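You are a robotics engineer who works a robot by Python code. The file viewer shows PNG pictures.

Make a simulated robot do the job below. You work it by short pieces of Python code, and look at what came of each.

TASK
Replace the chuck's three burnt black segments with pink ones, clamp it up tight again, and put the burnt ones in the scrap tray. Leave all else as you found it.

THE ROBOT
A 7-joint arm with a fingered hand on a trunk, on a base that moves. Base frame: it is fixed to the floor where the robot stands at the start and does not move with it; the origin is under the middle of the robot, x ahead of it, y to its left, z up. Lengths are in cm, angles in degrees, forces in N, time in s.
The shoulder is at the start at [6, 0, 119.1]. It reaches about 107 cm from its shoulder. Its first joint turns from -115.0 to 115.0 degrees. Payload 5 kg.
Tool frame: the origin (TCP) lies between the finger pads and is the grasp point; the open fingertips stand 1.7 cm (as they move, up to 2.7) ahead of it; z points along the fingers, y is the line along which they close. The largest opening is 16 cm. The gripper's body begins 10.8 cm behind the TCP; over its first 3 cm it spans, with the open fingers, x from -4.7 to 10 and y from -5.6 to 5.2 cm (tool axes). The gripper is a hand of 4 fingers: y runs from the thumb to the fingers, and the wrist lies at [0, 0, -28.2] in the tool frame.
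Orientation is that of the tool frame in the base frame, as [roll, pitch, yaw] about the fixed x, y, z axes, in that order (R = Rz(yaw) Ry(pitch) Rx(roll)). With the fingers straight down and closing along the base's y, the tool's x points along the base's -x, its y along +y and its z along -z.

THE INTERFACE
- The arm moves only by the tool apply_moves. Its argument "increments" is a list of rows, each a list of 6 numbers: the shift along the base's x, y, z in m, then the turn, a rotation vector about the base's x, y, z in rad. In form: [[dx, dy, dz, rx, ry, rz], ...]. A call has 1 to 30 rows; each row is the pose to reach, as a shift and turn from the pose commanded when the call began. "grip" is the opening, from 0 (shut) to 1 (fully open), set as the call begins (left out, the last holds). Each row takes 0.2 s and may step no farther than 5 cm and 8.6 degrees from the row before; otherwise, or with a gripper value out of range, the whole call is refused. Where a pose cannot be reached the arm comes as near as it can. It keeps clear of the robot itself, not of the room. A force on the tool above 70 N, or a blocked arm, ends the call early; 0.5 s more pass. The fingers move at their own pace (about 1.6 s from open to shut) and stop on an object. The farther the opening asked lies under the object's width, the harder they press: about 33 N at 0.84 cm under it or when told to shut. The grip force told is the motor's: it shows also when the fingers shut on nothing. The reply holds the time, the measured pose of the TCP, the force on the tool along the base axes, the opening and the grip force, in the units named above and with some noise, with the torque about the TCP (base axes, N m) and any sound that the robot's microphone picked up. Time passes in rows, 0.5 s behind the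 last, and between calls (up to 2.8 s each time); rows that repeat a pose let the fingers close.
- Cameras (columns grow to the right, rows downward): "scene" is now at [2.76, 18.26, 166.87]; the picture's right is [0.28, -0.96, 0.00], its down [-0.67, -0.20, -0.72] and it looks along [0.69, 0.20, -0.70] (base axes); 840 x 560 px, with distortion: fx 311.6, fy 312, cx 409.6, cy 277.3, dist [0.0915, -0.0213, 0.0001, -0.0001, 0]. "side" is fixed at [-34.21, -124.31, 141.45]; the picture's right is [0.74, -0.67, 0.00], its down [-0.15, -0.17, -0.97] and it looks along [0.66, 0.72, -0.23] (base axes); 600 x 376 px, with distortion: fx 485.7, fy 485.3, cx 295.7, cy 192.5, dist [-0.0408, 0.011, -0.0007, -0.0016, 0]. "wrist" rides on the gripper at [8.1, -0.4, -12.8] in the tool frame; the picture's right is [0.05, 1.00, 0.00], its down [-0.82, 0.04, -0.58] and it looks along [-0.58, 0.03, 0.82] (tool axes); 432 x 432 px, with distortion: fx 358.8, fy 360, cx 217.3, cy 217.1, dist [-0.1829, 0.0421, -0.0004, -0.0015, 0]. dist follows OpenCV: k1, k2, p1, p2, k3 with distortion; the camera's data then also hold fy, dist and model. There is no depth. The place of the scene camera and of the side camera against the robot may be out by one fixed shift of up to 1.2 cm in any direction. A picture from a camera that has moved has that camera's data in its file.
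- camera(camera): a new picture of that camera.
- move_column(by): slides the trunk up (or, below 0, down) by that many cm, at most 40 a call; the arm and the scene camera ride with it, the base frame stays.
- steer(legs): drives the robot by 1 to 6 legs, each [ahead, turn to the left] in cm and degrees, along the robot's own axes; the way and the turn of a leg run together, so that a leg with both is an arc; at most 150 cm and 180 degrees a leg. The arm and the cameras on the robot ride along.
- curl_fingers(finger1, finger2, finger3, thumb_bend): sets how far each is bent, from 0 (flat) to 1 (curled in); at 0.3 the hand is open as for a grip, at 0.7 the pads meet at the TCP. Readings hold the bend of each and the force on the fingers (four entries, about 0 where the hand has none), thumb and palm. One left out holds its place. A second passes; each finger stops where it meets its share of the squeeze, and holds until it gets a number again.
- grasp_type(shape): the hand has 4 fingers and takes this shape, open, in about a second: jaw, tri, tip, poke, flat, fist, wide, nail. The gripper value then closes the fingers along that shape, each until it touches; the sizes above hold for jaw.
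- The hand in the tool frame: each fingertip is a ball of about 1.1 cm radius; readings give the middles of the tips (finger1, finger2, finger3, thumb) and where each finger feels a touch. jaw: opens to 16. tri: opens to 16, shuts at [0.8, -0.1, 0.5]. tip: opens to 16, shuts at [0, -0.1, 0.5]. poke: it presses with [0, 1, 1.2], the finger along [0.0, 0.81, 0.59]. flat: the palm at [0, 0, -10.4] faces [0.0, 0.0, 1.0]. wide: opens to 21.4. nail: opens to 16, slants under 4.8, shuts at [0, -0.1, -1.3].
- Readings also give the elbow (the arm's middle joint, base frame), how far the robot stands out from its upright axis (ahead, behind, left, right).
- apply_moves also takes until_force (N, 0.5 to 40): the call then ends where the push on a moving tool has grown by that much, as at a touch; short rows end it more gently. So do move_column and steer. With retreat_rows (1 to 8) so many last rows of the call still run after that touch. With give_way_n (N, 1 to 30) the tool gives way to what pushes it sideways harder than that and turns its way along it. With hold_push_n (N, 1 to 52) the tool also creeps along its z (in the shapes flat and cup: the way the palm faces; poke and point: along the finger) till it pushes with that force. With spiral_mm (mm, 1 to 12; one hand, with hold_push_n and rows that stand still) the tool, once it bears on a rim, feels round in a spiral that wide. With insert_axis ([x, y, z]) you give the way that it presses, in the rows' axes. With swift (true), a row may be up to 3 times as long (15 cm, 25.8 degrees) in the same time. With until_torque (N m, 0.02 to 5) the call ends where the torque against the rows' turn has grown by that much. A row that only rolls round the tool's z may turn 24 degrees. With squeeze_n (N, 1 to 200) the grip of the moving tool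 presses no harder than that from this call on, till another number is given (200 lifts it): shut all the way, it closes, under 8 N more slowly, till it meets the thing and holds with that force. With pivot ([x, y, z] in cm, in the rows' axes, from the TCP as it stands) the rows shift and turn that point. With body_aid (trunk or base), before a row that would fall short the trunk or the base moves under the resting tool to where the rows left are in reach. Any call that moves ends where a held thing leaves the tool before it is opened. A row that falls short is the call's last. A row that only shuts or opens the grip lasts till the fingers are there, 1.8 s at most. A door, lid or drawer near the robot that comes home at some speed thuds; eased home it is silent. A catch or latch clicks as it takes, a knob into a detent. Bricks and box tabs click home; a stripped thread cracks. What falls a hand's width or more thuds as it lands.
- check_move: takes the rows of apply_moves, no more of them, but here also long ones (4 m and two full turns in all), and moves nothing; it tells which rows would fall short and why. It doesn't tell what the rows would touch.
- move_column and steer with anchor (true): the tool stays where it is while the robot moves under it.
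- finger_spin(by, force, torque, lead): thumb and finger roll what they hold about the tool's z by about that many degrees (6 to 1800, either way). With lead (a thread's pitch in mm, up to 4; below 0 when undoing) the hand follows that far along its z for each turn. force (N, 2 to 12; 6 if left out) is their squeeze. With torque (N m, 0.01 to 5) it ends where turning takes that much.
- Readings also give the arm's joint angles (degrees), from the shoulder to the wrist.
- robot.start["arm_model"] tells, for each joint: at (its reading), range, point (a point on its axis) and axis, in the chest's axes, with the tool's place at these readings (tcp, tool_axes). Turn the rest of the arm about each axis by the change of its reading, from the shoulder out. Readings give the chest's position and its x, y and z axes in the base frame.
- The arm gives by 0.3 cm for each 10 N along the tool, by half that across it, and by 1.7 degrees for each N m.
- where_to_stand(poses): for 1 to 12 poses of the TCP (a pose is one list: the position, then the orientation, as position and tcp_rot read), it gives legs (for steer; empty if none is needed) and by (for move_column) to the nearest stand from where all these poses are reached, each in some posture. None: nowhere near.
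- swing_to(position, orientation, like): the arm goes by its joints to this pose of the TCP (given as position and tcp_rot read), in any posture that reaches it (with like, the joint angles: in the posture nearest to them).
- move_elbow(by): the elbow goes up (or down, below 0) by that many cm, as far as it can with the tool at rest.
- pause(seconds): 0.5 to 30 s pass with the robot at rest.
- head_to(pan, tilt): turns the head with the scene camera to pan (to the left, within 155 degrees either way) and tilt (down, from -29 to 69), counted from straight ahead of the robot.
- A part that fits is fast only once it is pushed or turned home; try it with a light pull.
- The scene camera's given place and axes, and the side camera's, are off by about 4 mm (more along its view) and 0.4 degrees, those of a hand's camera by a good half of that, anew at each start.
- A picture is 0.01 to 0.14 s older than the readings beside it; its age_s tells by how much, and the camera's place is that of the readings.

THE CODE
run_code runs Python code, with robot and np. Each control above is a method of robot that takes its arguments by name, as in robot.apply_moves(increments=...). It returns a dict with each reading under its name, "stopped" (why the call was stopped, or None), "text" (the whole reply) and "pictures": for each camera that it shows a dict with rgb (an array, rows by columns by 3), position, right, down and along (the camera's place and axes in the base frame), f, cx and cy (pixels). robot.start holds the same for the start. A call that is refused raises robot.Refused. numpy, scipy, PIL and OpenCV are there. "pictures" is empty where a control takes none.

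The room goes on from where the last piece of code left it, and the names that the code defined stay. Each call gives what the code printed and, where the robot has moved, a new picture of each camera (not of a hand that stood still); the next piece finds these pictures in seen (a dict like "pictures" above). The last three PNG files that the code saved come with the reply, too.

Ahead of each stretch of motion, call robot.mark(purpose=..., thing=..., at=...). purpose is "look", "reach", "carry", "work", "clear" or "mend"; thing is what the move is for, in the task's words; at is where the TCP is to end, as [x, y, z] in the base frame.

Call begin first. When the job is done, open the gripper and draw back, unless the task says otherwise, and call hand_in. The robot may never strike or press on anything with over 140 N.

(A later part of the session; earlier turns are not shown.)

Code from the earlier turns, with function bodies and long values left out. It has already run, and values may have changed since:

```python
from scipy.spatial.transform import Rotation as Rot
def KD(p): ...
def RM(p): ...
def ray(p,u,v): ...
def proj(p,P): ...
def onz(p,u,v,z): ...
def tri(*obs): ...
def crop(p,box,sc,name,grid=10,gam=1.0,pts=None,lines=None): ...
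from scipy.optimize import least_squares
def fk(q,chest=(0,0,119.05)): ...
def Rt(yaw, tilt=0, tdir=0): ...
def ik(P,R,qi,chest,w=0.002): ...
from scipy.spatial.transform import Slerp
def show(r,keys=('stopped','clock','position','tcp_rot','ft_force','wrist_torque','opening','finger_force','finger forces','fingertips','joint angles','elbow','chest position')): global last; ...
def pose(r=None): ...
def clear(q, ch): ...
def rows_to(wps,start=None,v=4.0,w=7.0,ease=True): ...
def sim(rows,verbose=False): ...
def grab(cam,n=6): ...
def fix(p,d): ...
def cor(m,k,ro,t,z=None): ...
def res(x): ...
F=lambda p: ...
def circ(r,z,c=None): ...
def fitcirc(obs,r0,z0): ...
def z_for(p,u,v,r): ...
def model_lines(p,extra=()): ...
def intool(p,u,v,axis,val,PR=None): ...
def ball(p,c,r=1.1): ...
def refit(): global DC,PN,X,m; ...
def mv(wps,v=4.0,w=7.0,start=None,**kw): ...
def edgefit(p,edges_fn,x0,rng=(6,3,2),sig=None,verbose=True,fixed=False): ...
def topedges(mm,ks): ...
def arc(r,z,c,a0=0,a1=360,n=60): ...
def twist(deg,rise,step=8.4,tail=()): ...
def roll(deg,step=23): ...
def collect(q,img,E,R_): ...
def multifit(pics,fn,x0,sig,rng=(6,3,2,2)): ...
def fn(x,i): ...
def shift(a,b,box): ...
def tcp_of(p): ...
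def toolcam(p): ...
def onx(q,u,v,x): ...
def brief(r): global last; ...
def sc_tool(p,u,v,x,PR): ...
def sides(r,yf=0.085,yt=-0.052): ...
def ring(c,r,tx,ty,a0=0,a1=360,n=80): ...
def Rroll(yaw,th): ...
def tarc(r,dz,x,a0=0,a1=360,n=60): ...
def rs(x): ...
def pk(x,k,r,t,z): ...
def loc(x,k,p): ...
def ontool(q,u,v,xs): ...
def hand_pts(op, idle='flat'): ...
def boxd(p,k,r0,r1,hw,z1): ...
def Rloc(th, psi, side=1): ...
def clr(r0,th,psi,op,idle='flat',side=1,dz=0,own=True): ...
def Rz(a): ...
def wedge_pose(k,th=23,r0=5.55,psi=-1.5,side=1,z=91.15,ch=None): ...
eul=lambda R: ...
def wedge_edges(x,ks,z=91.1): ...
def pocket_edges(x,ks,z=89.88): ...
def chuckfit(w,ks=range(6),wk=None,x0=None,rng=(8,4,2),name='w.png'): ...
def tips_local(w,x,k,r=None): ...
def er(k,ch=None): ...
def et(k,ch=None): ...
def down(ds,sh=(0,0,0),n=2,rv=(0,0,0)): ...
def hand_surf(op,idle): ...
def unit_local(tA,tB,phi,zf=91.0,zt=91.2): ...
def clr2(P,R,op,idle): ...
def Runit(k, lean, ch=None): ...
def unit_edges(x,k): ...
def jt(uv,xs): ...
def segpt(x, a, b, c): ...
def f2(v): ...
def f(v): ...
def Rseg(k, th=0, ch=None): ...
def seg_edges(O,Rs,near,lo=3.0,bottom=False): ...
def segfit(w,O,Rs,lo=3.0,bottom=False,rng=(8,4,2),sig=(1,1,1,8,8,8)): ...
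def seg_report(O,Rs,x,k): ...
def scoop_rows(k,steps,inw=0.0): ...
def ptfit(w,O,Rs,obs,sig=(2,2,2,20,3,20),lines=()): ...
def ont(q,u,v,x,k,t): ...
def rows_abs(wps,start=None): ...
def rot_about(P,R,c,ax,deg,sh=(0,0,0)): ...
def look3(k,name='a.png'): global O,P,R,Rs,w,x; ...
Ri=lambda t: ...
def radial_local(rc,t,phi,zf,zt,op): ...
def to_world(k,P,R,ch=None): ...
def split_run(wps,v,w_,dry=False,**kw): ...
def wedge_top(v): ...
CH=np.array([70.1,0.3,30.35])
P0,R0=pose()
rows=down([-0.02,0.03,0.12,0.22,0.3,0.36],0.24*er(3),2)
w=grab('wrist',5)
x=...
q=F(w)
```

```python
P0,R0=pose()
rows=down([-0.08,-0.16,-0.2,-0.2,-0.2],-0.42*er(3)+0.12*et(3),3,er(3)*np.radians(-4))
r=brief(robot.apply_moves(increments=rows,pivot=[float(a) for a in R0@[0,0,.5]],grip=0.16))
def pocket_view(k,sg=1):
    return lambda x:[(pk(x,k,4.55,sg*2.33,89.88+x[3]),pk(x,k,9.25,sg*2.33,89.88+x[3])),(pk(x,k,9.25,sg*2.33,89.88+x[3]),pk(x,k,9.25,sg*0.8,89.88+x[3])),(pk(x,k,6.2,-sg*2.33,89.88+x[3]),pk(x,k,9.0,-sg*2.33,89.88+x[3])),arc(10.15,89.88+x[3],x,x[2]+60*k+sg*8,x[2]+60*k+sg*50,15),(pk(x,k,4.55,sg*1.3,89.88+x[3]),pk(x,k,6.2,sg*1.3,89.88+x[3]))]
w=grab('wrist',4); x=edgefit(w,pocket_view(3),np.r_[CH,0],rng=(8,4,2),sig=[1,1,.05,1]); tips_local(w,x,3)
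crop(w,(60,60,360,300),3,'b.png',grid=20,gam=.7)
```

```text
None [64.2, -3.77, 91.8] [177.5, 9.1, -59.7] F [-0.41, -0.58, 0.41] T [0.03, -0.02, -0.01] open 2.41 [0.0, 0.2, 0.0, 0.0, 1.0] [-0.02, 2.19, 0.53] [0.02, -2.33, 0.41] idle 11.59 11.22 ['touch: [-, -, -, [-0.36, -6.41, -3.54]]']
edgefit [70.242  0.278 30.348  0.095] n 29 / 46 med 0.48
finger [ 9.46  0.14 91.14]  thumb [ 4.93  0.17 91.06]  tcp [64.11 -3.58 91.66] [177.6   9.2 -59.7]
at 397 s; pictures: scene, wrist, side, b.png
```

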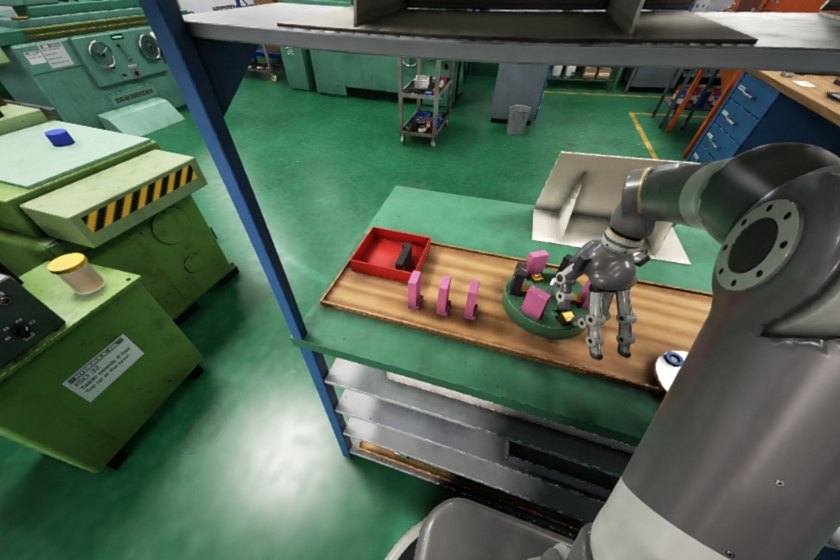

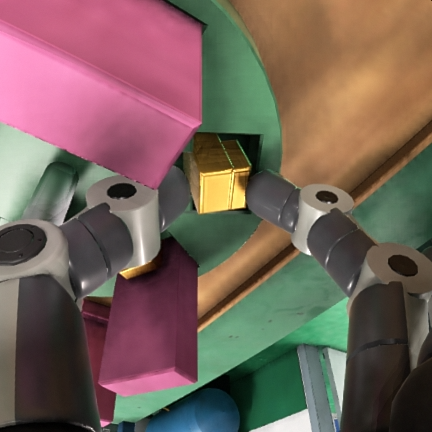

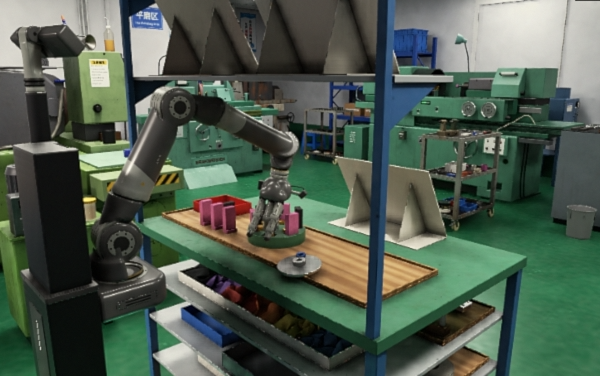

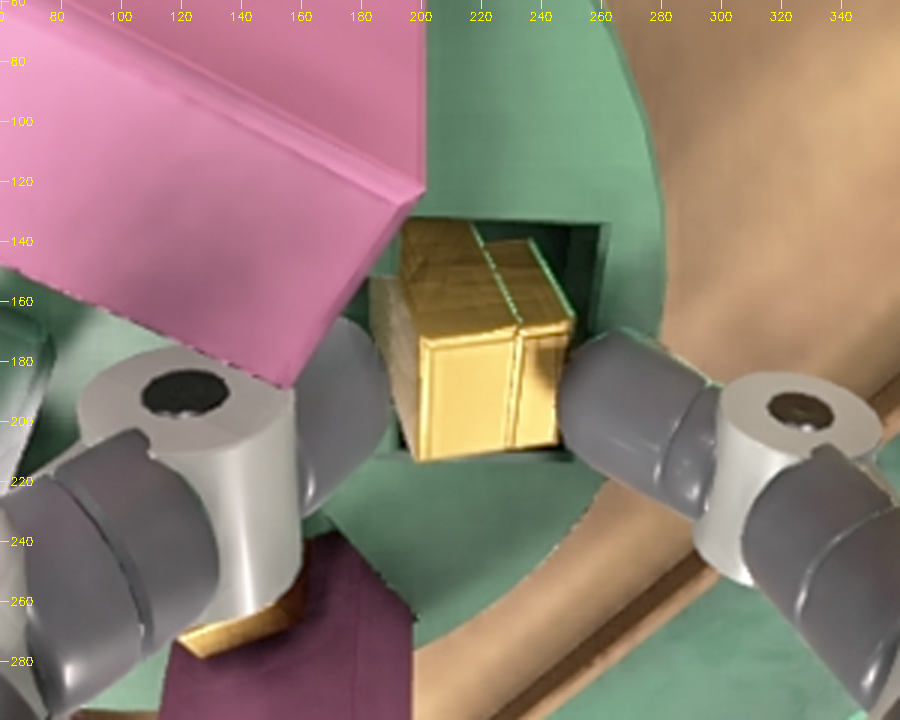

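```python
HW=3.72; NZ=1.4
def wfit(w,obs,O,Rw,sig=(2,2,2,30,30,30),extra=None):
    # wedge frame: origin = middle of the foot's inner edge; a outward (nose), b sideways, c up
    q=F(w); M=O+Rw@[1.1,0,3.0]
    def pp(v):
        R_=Rw@Rot.from_rotvec(np.radians(v[3:])).as_matrix(); return M+v[:3]-R_@[1.1,0,3.0],R_
    def f(v):
        O_,R_=pp(v); res=[proj(q,(O_+R_@np.array(p))[None])[0]-uv for p,uv in obs]
        if extra: res.append(extra(O_,R_))
        return np.r_[np.concatenate(res),v/np.array(sig)]
    so=least_squares(f,np.zeros(6)); print('res',np.round(so.fun[:-6],1)); return pp(so.x)
def Rwed(k,th=0,ch=None): return Rot.from_rotvec(et(k,ch)*np.radians(th)).as_matrix()@np.c_[er(k,ch),et(k,ch),[0,0,1]]
def wreport(O,Rw,x,k):
    e=er(k,x); t=et(k,x); u=Rw[:,2]; L=lambda p:loc(x,k,O+Rw@np.array(p)-[0,0,x[3]])
    print('foot in',L([0,0,0]),'foot out',L([1.5,0,0]),'top in',L([0,0,HW]),'top out',L([2.27,0,HW]),'tilt %.1f side %.1f yaw %.1f'%(np.degrees(np.arctan2(u@e,u[2])),np.degrees(np.arcsin(u@t)),np.degrees(np.arcsin(Rw[:,0]@t))))
crop(w,(170,120,270,225),9,'b.png',grid=10,gam=.7)
O,Rw=wfit(w,[((0,1.2,HW),(199.3,170.7)),((2.27,1.2,HW),(251.3,165.3)),((2.27,1.2,NZ),(236,139)),((0,-1.2,HW),(199,214)),((1.5,1.2,NZ),(220.5,140))],pk(x,3,5.8,0,87.5),Rwed(3,10),sig=(2,2,2,1,30,10))
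wreport(O,Rw,x,3)
```

```text
res [ 0.4  0.6 -0.2  0.6  0.  -0.7 -0.2 -0.4  0.  -0.3]
foot in [ 5.79 -0.18 87.36] foot out [ 7.26 -0.18 87.05] top in [ 6.56 -0.12 91.  ] top out [ 8.78 -0.12 90.52] tilt 12.0 side 1.0 yaw 0.1
at 397 s; pictures: b.png
```

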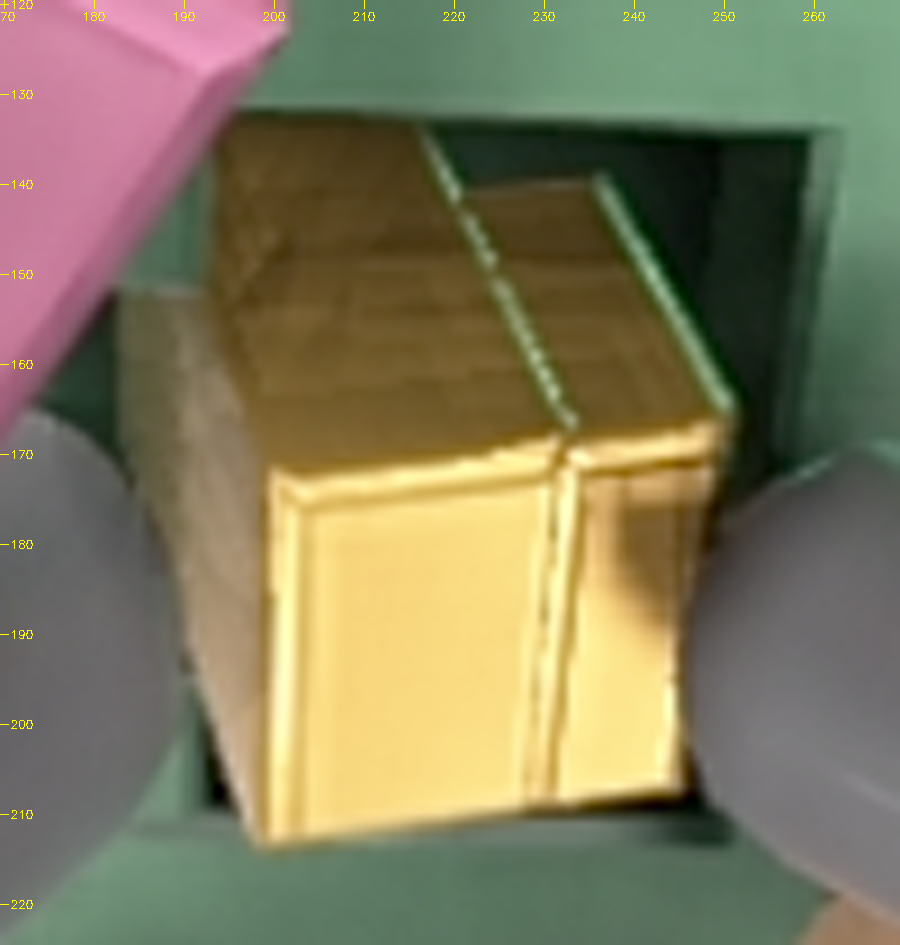

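```python
robot.mark(purpose='work',thing='loose brass wedge, leant on the pocket rim to pinch it',at=[63.0,-4.4,91.9])
P0,R0=pose()
rows=rows_abs([(P0+er(3)*a+[0,0,b],R0) for a,b in [(0.2,0.05),(0.45,0.1),(0.7,0.15),(0.95,0.2),(1.15,0.22),(1.25,0.25),(1.25,0.25),(1.15,0.9),(1.1,2.2)]])
r=brief(robot.apply_moves(increments=rows,until_force=6))
PW,RW=wedge_pose(3,th=5,r0=7.6,psi=0); print(PW)
robot.mark(purpose='reach',thing='loose brass wedge in the near pocket',at=[float(a) for a in PW])
P0,R0=pose()
r=split_run([(P0+[0,0,3.8],Rt(-52,3,210)),(PW+[0,0,6.6],Rt(-10,4,210)),(PW+[0,0,6.0],RW)],3,8.3,grip=0.2)
w=grab('wrist',6); x=chuckfit(w,ks=range(6),wk=[0,1,2,4,5],name=None); tips_local(w,x,3)
crop(w,(0,0,432,432),2,'a.png',grid=20,gam=.8)
crop(w,(160,80,280,200),8,'b.png',gam=.6)
```

```text
None [63.23, -4.52, 93.92] [177.5, 9.0, -59.7] F [0.6, 0.3, 0.3] T [0.0, -0.01, 0.0] open 2.69 [0.1, 0.0, 0.0, 0.0, 0.0] [0.03, 2.26, 0.52] [0.01, -2.63, 0.44] idle 12.3 11.94 []
[63.549 -3.64  91.648]
n 14 end q [ 19.  10.  14. 102. -21.  76.  34.] max err 0.0 min shelf gap 4.4
None [63.62, -3.48, 97.72] [179.6, -5.0, 30.7] F [-0.6, 0.5, 0.3] T [-0.02, -0.01, 0.02] open 3.26 [0.0, 0.1, 0.1, 0.0, 0.1] [-0.05, 2.62, 0.55] [0.01, -2.92, 0.39] idle 12.3 11.94 []
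edgefit [70.033  0.081 30.771 -0.299] n 201 / 448 med 0.72
finger [ 7.56  2.25 97.29]  thumb [ 7.51 -3.3  97.41]  tcp [63.35 -3.46 97.52] [179.5  -4.9  30.7]
at 403 s; pictures: scene, wrist, side, a.png, b.png
```

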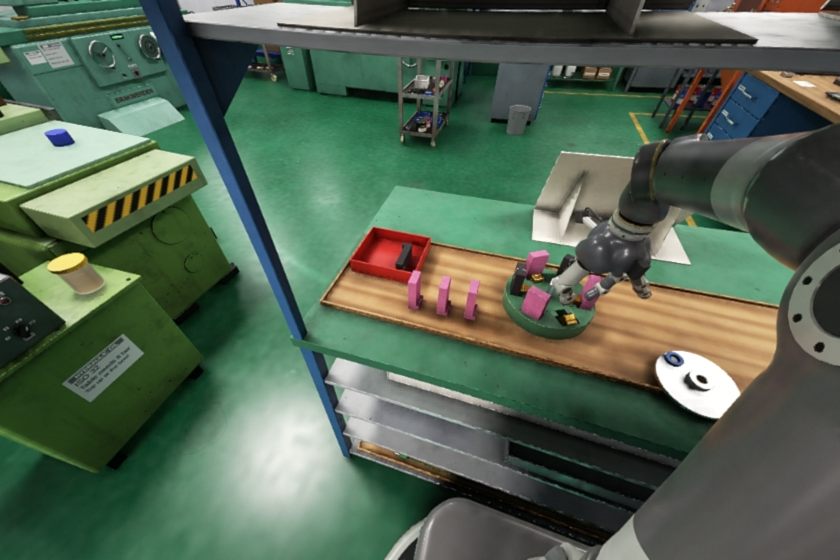

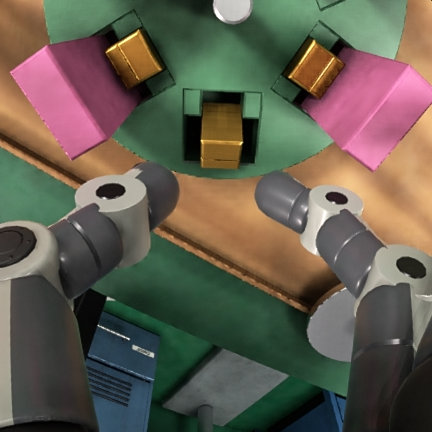

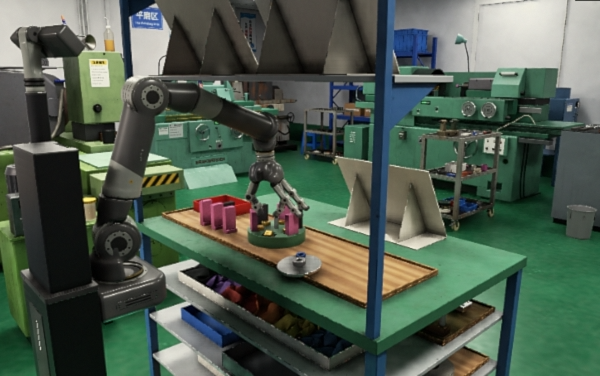

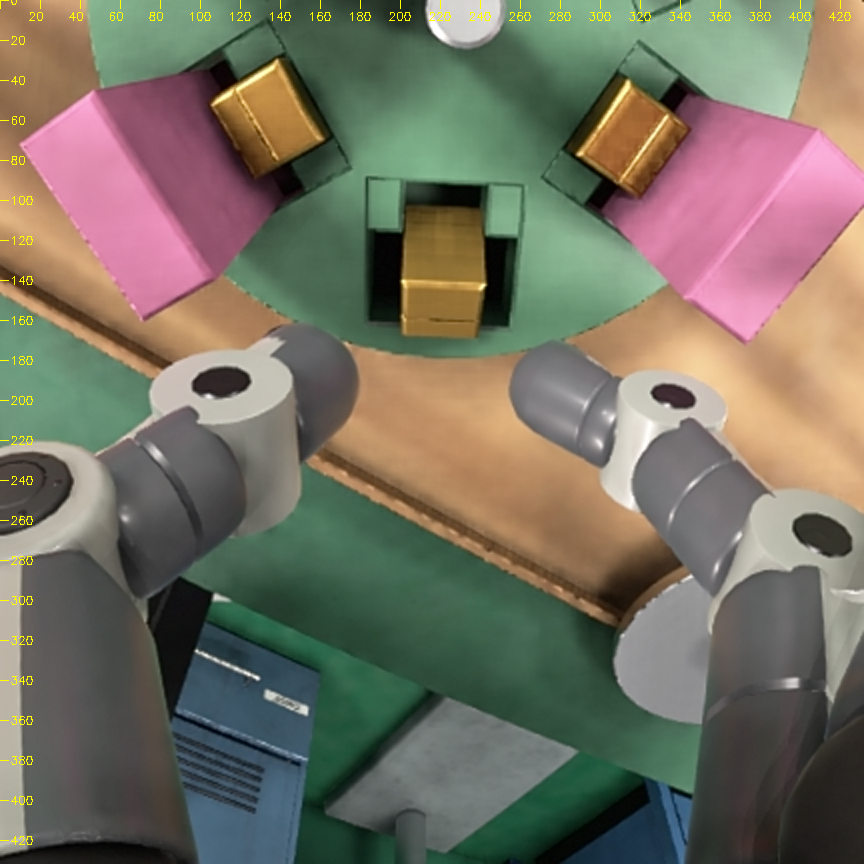

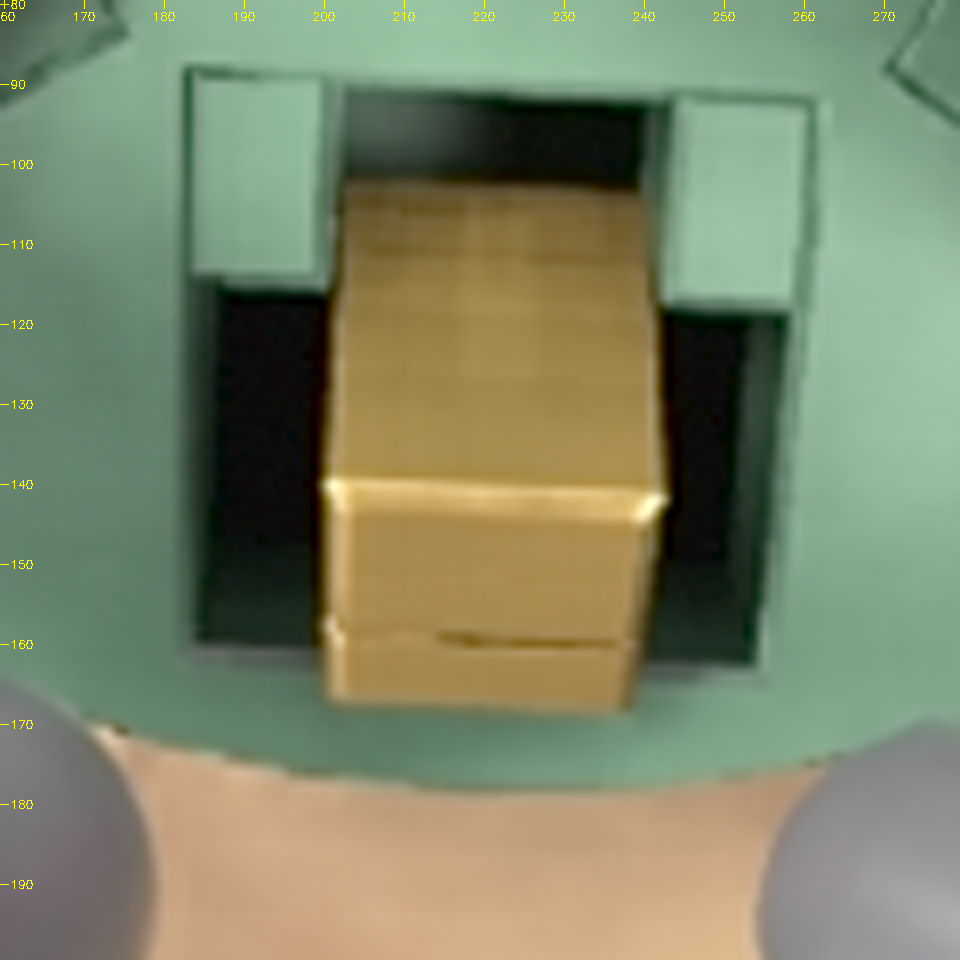

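```python
def near_edges(k,empty=True):
    def fn(x):
        z=89.88+x[3]; ks=[(k-1)%6,(k+1)%6]
        E=wedge_edges(x,ks,91.1+x[3])+pocket_edges(x,ks+[k],z)+[arc(10.15,z,x,x[2]+60*k-35,x[2]+60*k+35,25)]
        if empty: E+=[(pk(x,k,6.2,s_*2.33,z),pk(x,k,9.25,s_*2.33,z)) for s_ in (1,-1)]+[(pk(x,k,4.55,-1.3,z),pk(x,k,4.55,1.3,z))]
        return E
    return fn
x=edgefit(w,near_edges(3),np.r_[CH,-.1],rng=(10,5,2)); tips_local(w,x,3)
O,Rw=wfit(w,[((0,-1.2,HW),(200,139.7)),((0,1.2,HW),(243,141.3)),((2.27,-1.2,HW),(200,167)),((2.27,1.2,HW),(238.7,168.7)),((0,-1.2,0),(203,102)),((0,1.2,0),(239.8,103.2))],pk(x,3,5.9,0,88),Rwed(3,25),extra=lambda O_,R_:[10*((O_+R_@[1.5,0,0])[2]-87.38-x[3])])
wreport(O,Rw,x,3)
crop(w,(0,0,432,300),2,'a.png',grid=20,gam=.8,lines=[proj(F(w),np.array(e)) for e in near_edges(3)(x)])
```

```text
edgefit [70.011  0.097 30.809 -0.259] n 237 / 256 med 0.73
finger [ 7.55  2.26 97.25]  thumb [ 7.49 -3.28 97.37]  tcp [63.35 -3.46 97.52] [179.5  -4.9  30.7]
res [ 0.7 -0.2 -0.8 -0.1  0.3  0.4 -0.1  0.2 -0.2 -0.4  0.1  0.1  0. ]
foot in [ 5.69  0.04 87.97] foot out [ 7.07  0.04 87.38] top in [ 7.14  0.03 91.39] top out [ 9.23  0.03 90.51] tilt 23.0 side -0.1 yaw 0.1
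at 403 s; pictures: a.png
```

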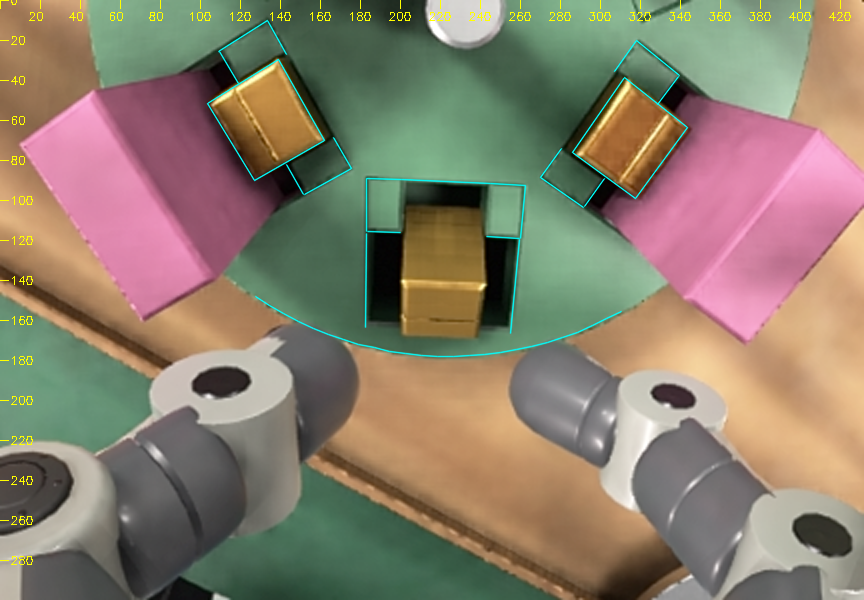

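```python
print([ (th,clr(7.35,th,0,3.1)) for th in (5,7,9)])
P0,R0=pose()
rv=Rot.from_rotvec(et(3)*np.radians(2))*Rot.from_rotvec(er(3)*np.radians(-2.0))
rows=down([0.3,1.0,2.0,3.0,4.0,4.9,5.4,5.7,5.9,6.1,6.3,6.5],-0.17*er(3)+0.47*et(3),2,rv.as_rotvec())
r=brief(robot.apply_moves(increments=rows,pivot=[float(a) for a in R0@[0,0,.5]],until_force=3))
w=grab('wrist',5); x=edgefit(w,near_edges(3),np.r_[CH,-.1],rng=(10,5,2)); tips_local(w,x,3)
crop(w,(60,60,380,300),3,'b.png',grid=20,gam=.7,lines=[proj(F(w),np.array(e)) for e in near_edges(3)(x)])
```

```text
[(5, [0.51, 0.19, -0.56, -0.68, 0.45]), (7, [0.69, 0.38, -0.56, -0.68, 0.59]), (9, [0.88, 0.57, -0.56, -0.68, 0.73])]
stopped in row 12: the force on the tool changed by as much as was asked; the commanded pose now lies on the row's line, as far along as the tool got [63.93, -3.95, 91.66] [-178.3, -6.9, 30.4] F [0.1, 0.0, 1.7] T [-0.03, -0.04, 0.04] open 3.23 [0.0, 1.8, 0.0, 0.1, 0.1] [-0.05, 2.62, 0.55] [0.01, -2.92, 0.39] idle 12.3 11.94 ['touch: [-, [-0.67, 2.46, 1.81], -, -]']
edgefit [70.02   0.344 30.848 -0.108] n 200 / 256 med 0.74
finger [ 7.45  2.78 91.21]  thumb [ 7.39 -2.75 91.54]  tcp [63.71 -3.63 91.73] [-178.3   -6.8   30.4]
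at 406 s; pictures: scene, wrist, side, b.png
```

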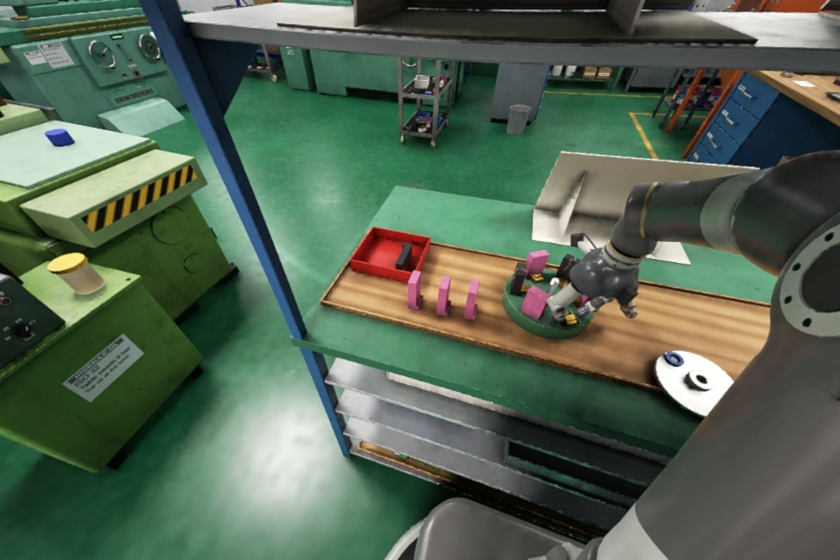

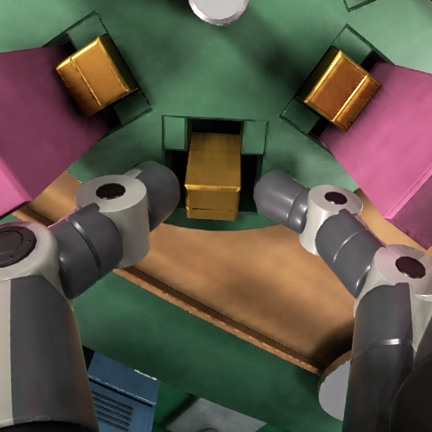

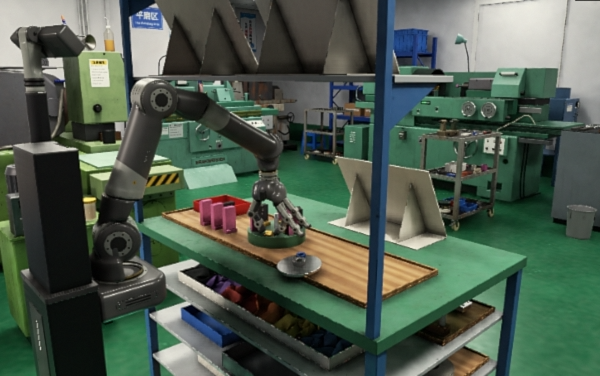

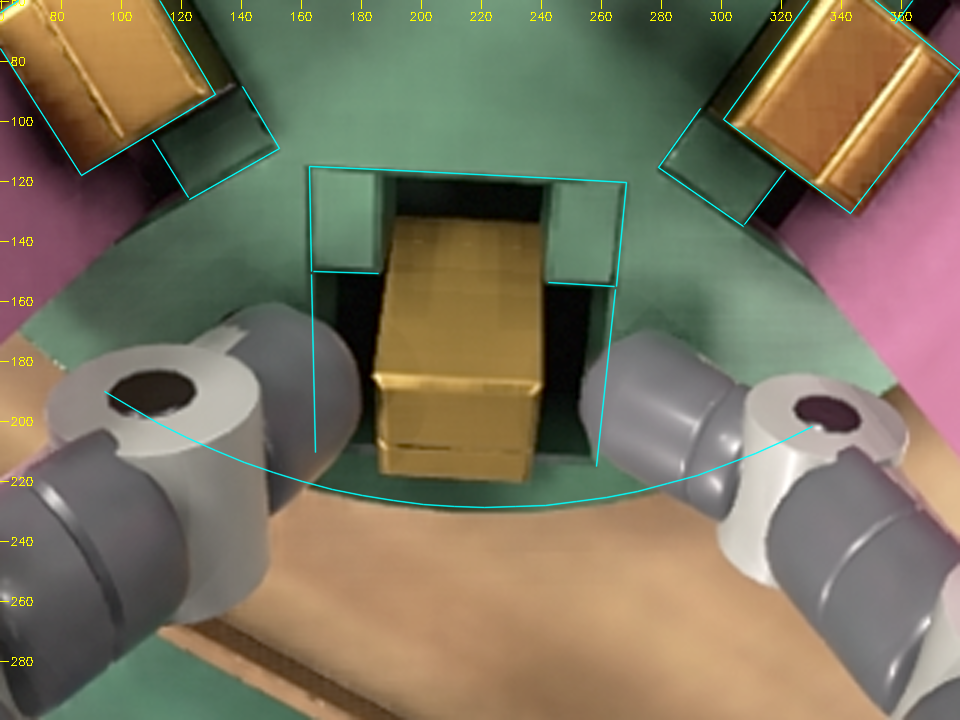

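```python
sh=-0.15*er(3)-0.13*et(3)
r=brief(robot.apply_moves(increments=down([0,0,0.08,0.16,0.24,0.3],sh,2),grip=0.152,until_force=4))
w=grab('wrist',3); x=edgefit(w,near_edges(3),np.r_[CH,-.1],rng=(10,5,2)); tips_local(w,x,3)
r=brief(robot.apply_moves(increments=down([0]*5),grip=0.0,squeeze_n=10))
wa=grab('wrist',3); x=edgefit(wa,near_edges(3),np.r_[CH,-.1],rng=(10,5,2)); tips_local(wa,x,3)
crop(wa,(120,100,320,260),4,'a.png',grid=20,gam=.7)
```

```text
stopped in row 3: the force on the tool changed by as much as was asked; the commanded pose now lies on the row's line, as far along as the tool got [63.96, -3.81, 92.01] [-178.3, -7.1, 30.3] F [-0.3, -1.4, 2.0] T [0.04, -0.01, -0.02] open 2.28 [0.4, 3.2, 0.1, 0.0, 2.4] [0.01, 1.84, 0.58] [-0.05, -2.35, 0.29] idle 11.06 10.4 ['touch: [[3.46, 7.15, -4.63], [0.07, 1.02, 0.9], -, [0.05, -1.41, 1.02]]']
edgefit [70.091  0.283 30.727 -0.166] n 200 / 256 med 0.8
finger [ 7.25  1.97 91.47]  thumb [ 7.33 -2.21 91.88]  tcp [63.87 -3.58 91.93] [-178.1   -7.    30.4]
None [64.06, -3.71, 91.99] [-178.3, -7.1, 30.4] F [-0.17, -1.18, 3.46] T [0.01, -0.02, -0.01] open 2.03 [0.4, 4.4, 0.0, 0.1, 4.0] [0.01, 1.84, 0.58] [0.03, -2.21, 0.39] idle 10.92 10.9 ['touch: [[3.51, 7.48, -4.49], [0.09, 0.95, 0.86], -, [0.14, -1.41, 1.06]]']
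edgefit [70.1    0.211 30.4   -0.141] n 196 / 256 med 0.77
finger [ 7.16  1.88 91.29]  thumb [ 7.18 -2.17 91.61]  tcp [63.87 -3.51 91.78] [-178.2   -6.9   30.4]
at 409 s; pictures: scene, wrist, side, a.png
```

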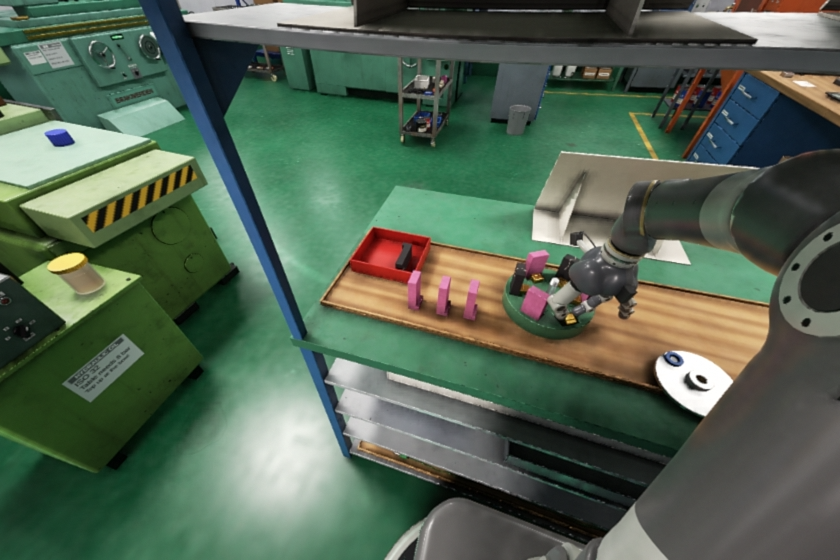

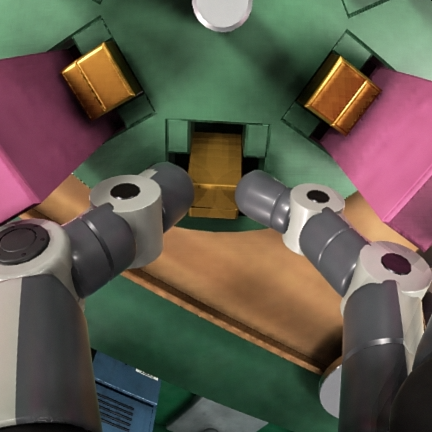

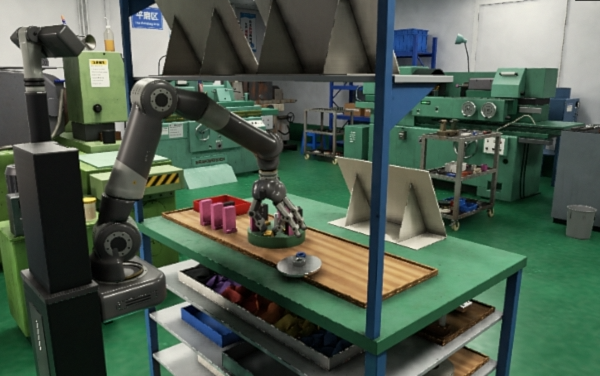

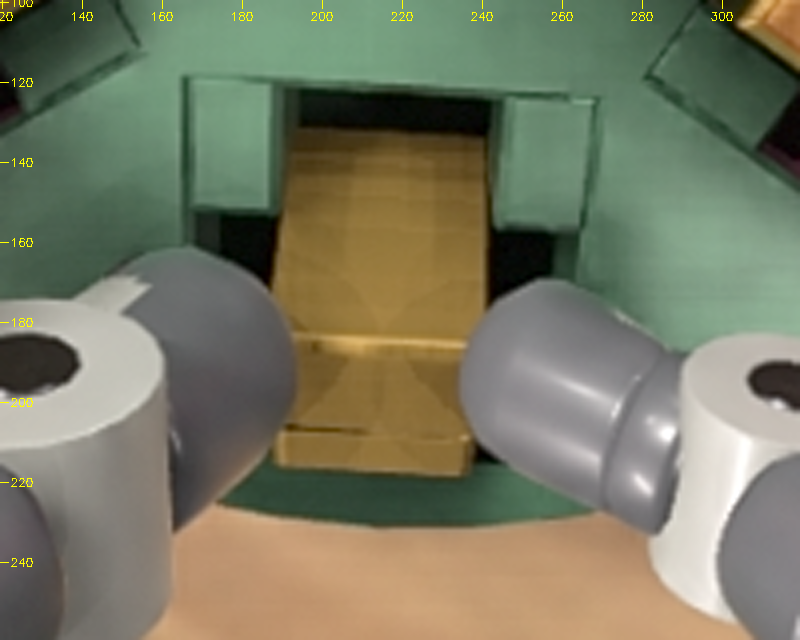

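```python
r=brief(robot.apply_moves(increments=down([0,0,0],0.08*er(3),2),grip=0.165))
r=brief(robot.apply_moves(increments=down([0.15,0.3,0.42,0.52,0.6,0.68,0.76]),until_force=5))
w=grab('wrist',3); x=edgefit(w,near_edges(3),np.r_[CH,-.1],rng=(10,5,2)); tips_local(w,x,3)
crop(w,(120,100,320,260),4,'a.png',grid=20,gam=.7)
```

```text
None [63.86, -3.78, 91.93] [-178.3, -7.1, 30.4] F [-0.4, 0.2, -0.5] T [-0.01, 0.02, -0.05] open 2.48 [0.5, 0.1, 0.0, 0.0, 0.1] [0.02, 2.13, 0.62] [0.02, -2.55, 0.39] idle 10.92 10.82 ['touch: [[3.52, 7.47, -4.55], -, -, -]']
stopped in row 5: the force on the tool changed by as much as was asked; the commanded pose now lies on the row's line, as far along as the tool got [63.85, -3.75, 91.71] [-178.3, -7.1, 30.4] F [-0.7, 0.2, 0.3] T [0.02, -0.05, -0.04] open 2.73 [1.0, 0.5, 0.0, 0.1, 0.5] [-0.04, 2.04, 0.51] [0.07, -2.51, 0.26] idle 10.92 10.82 ['touch: [[3.52, 7.17, -4.97], [0.0, 1.14, 0.6], -, [0.14, -1.35, 0.62]]']
edgefit [70.127  0.32  30.387  0.053] n 192 / 256 med 0.69
finger [ 7.31  2.07 90.97]  thumb [ 7.25 -2.47 91.38]  tcp [63.81 -3.43 91.6 ] [-178.2   -7.    30.4]
at 412 s; pictures: scene, wrist, side, a.png
```

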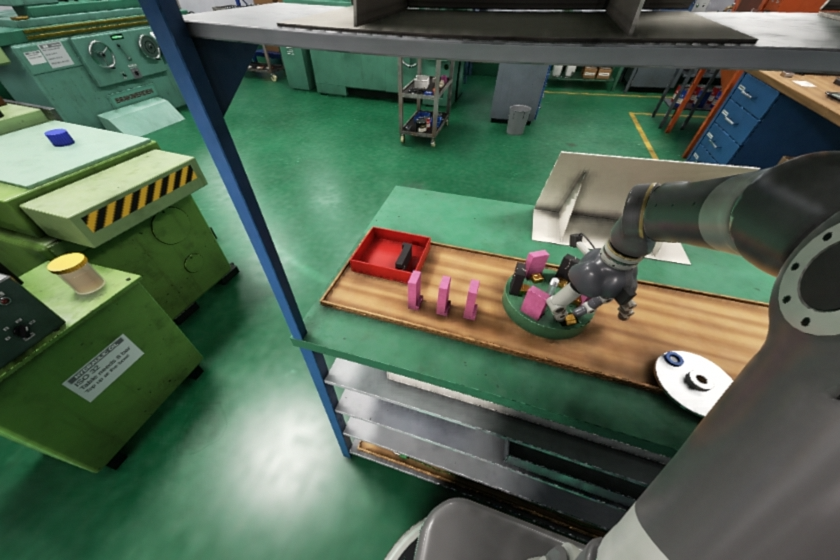

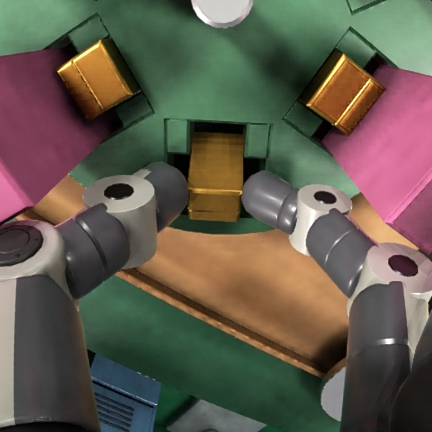

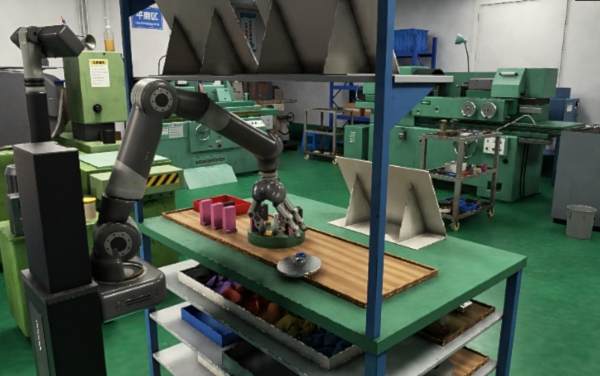

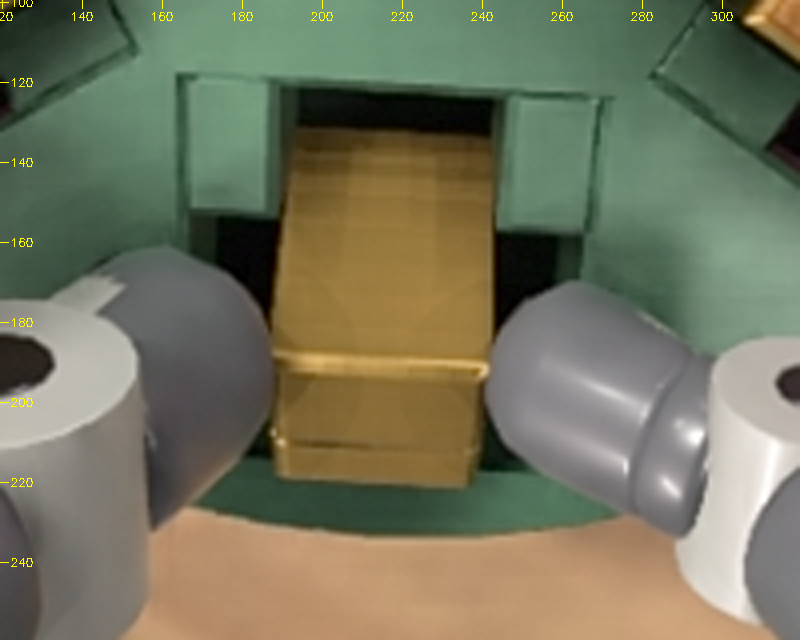

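```python
r=brief(robot.apply_moves(increments=down([0.12,0.24,0.24])))
r=brief(robot.apply_moves(increments=down([0]*7),grip=0.0,squeeze_n=10))
wa=grab('wrist',3); x=edgefit(wa,near_edges(3),np.r_[CH,-.1],rng=(10,5,2)); tips_local(wa,x,3)
robot.mark(purpose='carry',thing='brass wedge, to the board',at=[76,22,90])
r=brief(robot.apply_moves(increments=down([-.1,-.3,-.55,-.85,-1.15,-1.3,-1.3,-1.3])))
w=grab('wrist',3); x=edgefit(w,near_edges(3),np.r_[CH,-.1],rng=(10,5,2)); tips_local(w,x,3)
crop(wa,(120,100,320,260),4,'a.png',grid=20,gam=.7)
crop(w,(120,100,320,260),4,'b.png',grid=20,gam=.7)
```

```text
None [63.83, -3.71, 91.67] [-178.0, -6.9, 30.3] F [-0.6, -0.2, 3.6] T [0.11, 0.12, 0.05] open 2.47 [0.0, 1.8, 0.0, 0.0, 6.1] [-0.02, 1.95, 0.51] [0.09, -2.35, 0.25] idle 11.88 11.84 ['touch: [-, [-0.02, 1.15, 0.56], -, [-0.65, -2.37, 1.48]]']
None [63.86, -3.78, 91.71] [-177.8, -7.0, 30.2] F [-0.18, -0.55, 5.08] T [0.24, 0.11, -0.06] open 2.07 [2.6, 7.6, 0.0, 0.0, 11.6] [-0.02, 1.86, 0.57] [-0.02, -2.23, 0.34] idle 9.59 9.41 ['touch: [[3.57, 6.77, -4.97], [-0.06, 1.0, 0.55], -, [-0.19, -1.73, 1.02]]']
edgefit [69.935  0.334 30.676 -0.14 ] n 196 / 256 med 0.69
finger [ 7.3   1.94 91.06]  thumb [ 7.31 -2.14 91.44]  tcp [63.67 -3.5  91.56] [-177.8   -7.    30.1]
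None [64.0, -3.65, 92.69] [-178.1, -6.9, 30.4] F [-0.23, 0.22, -1.46] T [-0.01, 0.05, -0.06] open 2.0 [0.5, 7.2, 0.1, 0.1, 7.6] [0.0, 1.94, 0.6] [-0.02, -2.23, 0.34] idle 9.49 9.41 ['touch: [[3.5, 7.12, -4.01], [0.03, 1.12, 0.61], -, [0.15, -1.34, 0.68]]']
edgefit [70.141  0.22  30.563 -0.044] n 195 / 256 med 0.64
finger [ 7.26  1.99 91.96]  thumb [ 7.32 -2.17 92.35]  tcp [63.86 -3.57 92.57] [-178.1   -6.9   30.5]
at 416 s; pictures: scene, wrist, side, a.png, b.png
```

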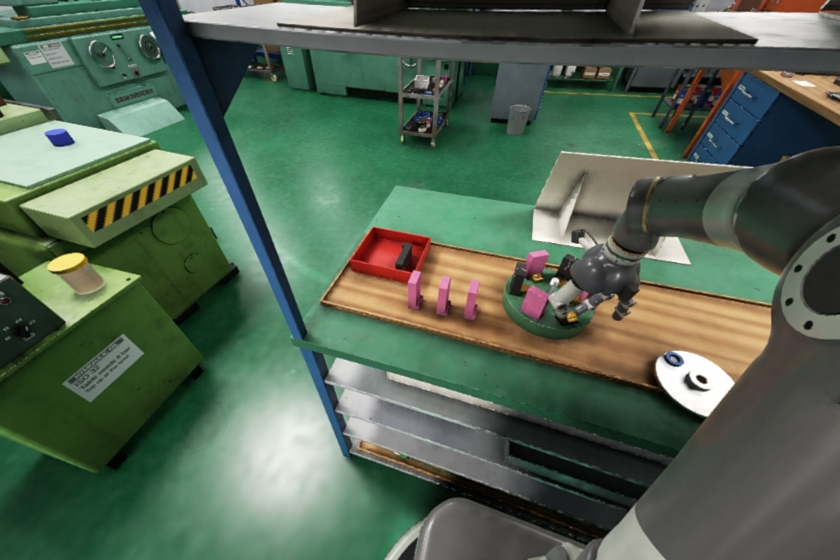

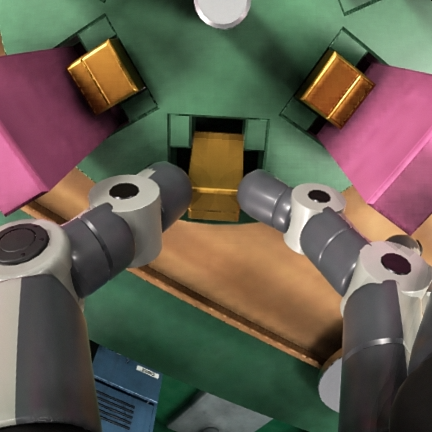

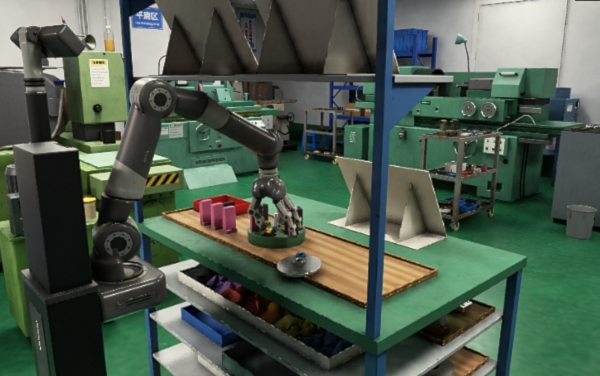

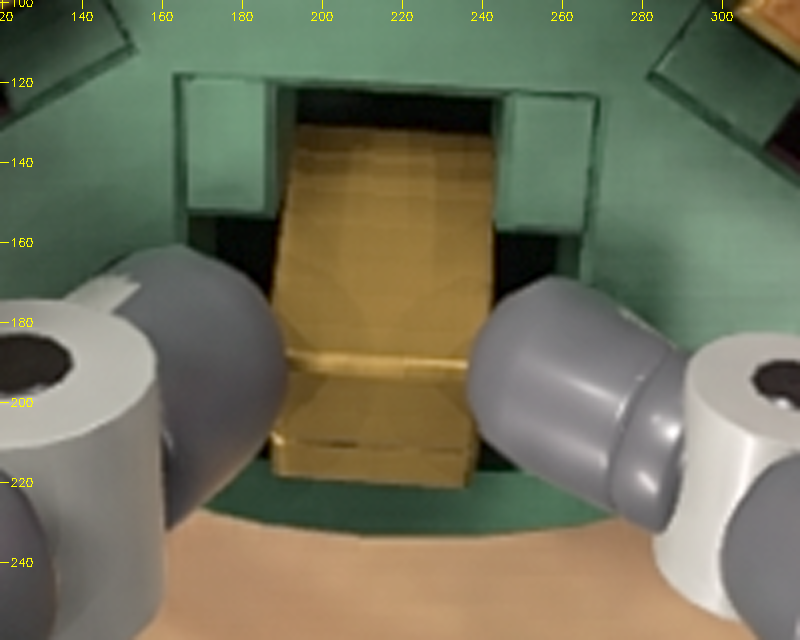

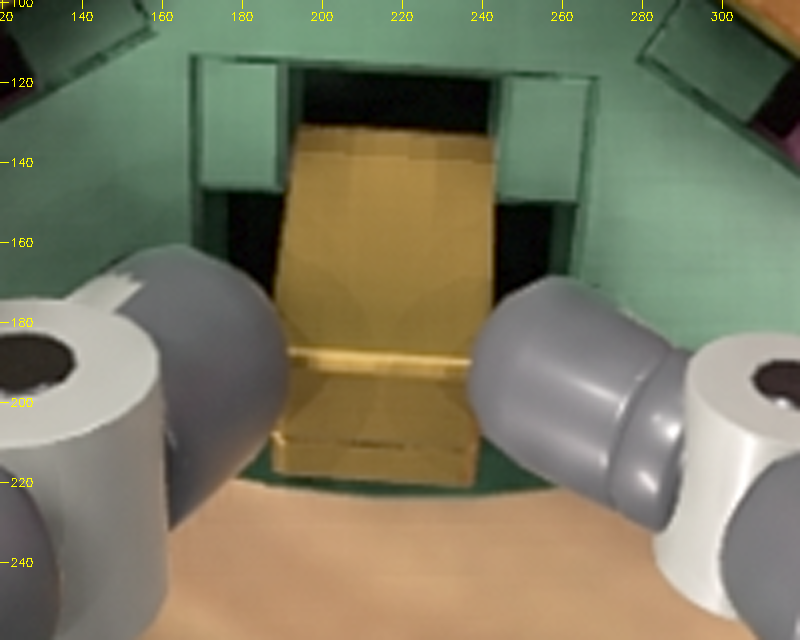

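```python
P,R=tcp_of(w)
O,Rw=wfit(w,[((0,-1.2,HW),(186.5,187)),((2.27,-1.2,HW),(187.3,217.7)),((2.27,1.2,HW),(238.3,221)),((0,-1.2,0),(194,130.7)),((0,1.2,0),(242.7,132.7))],pk(x,3,5.7,0,88.9),Rwed(3,23),sig=(.3,.3,.3,3,5,3))
wreport(O,Rw,x,3); Wt,Rwt=R.T@(O-P),R.T@Rw
PARK3=np.r_[CH[:2],0]+14.3*er(3)+[0,0,85.85]   # middle of the foot's inner edge
RP=Rwed(3,0)@Rwt.T; PP=PARK3-RP@Wt; print(PP,eul(RP))
robot.mark(purpose='carry',thing='brass wedge, to the board',at=[float(a) for a in PP])
P0,R0=pose(); sl=Slerp([0,1],Rot.from_matrix([R0,RP]))
a=P0+[0,0,2.4]; b=np.r_[(P0+(PP-P0)*.7)[:2],P0[2]+2.2]
rows=rows_to([(a,R0),(b,R0),(PP+[0,0,3.2],sl(.45).as_matrix()),(PP+[0,0,0.9],RP)],v=1.0,w=3.0); sim(rows)
r=brief(robot.apply_moves(increments=rows))
w=grab('wrist',4)
crop(w,(120,100,320,260),4,'b.png',grid=20,gam=.7)
crop(grab('side',10),(225,205,300,270),11,'sd.png',gam=.7)
```

```text
res [-0.1 -0.3  0.6  0.5 -0.3  0.1  0.  -0.6 -0.2  0.3]
foot in [ 5.5   0.   88.96] foot out [ 6.85 -0.   88.31] top in [ 7.1  -0.   92.32] top out [ 9.15 -0.01 91.34] tilt 25.5 side -0.1 yaw -0.1
[57.728 -7.027 89.941] [-178.03410299157076, 18.62688141484483, 30.3803388316518]
n 18 end q [ 12.  20.  10. 101. -39.  91.  36.] max err 0.0 min shelf gap 6.1
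stopped in row 5: the held thing left the tool; the commanded pose is now the measured one [63.77, -3.77, 94.79] [-178.2, -6.9, 30.4] F [1.1, -0.2, -0.9] T [-0.02, -0.01, 0.0] open 0.07 [0.0, 0.0, 0.0, 0.0, 0.0] [-0.01, 0.91, 0.57] [0.09, -1.46, 0.38] idle 12.41 12.26 []
at 417 s; pictures: scene, wrist, side, b.png, sd.png
```

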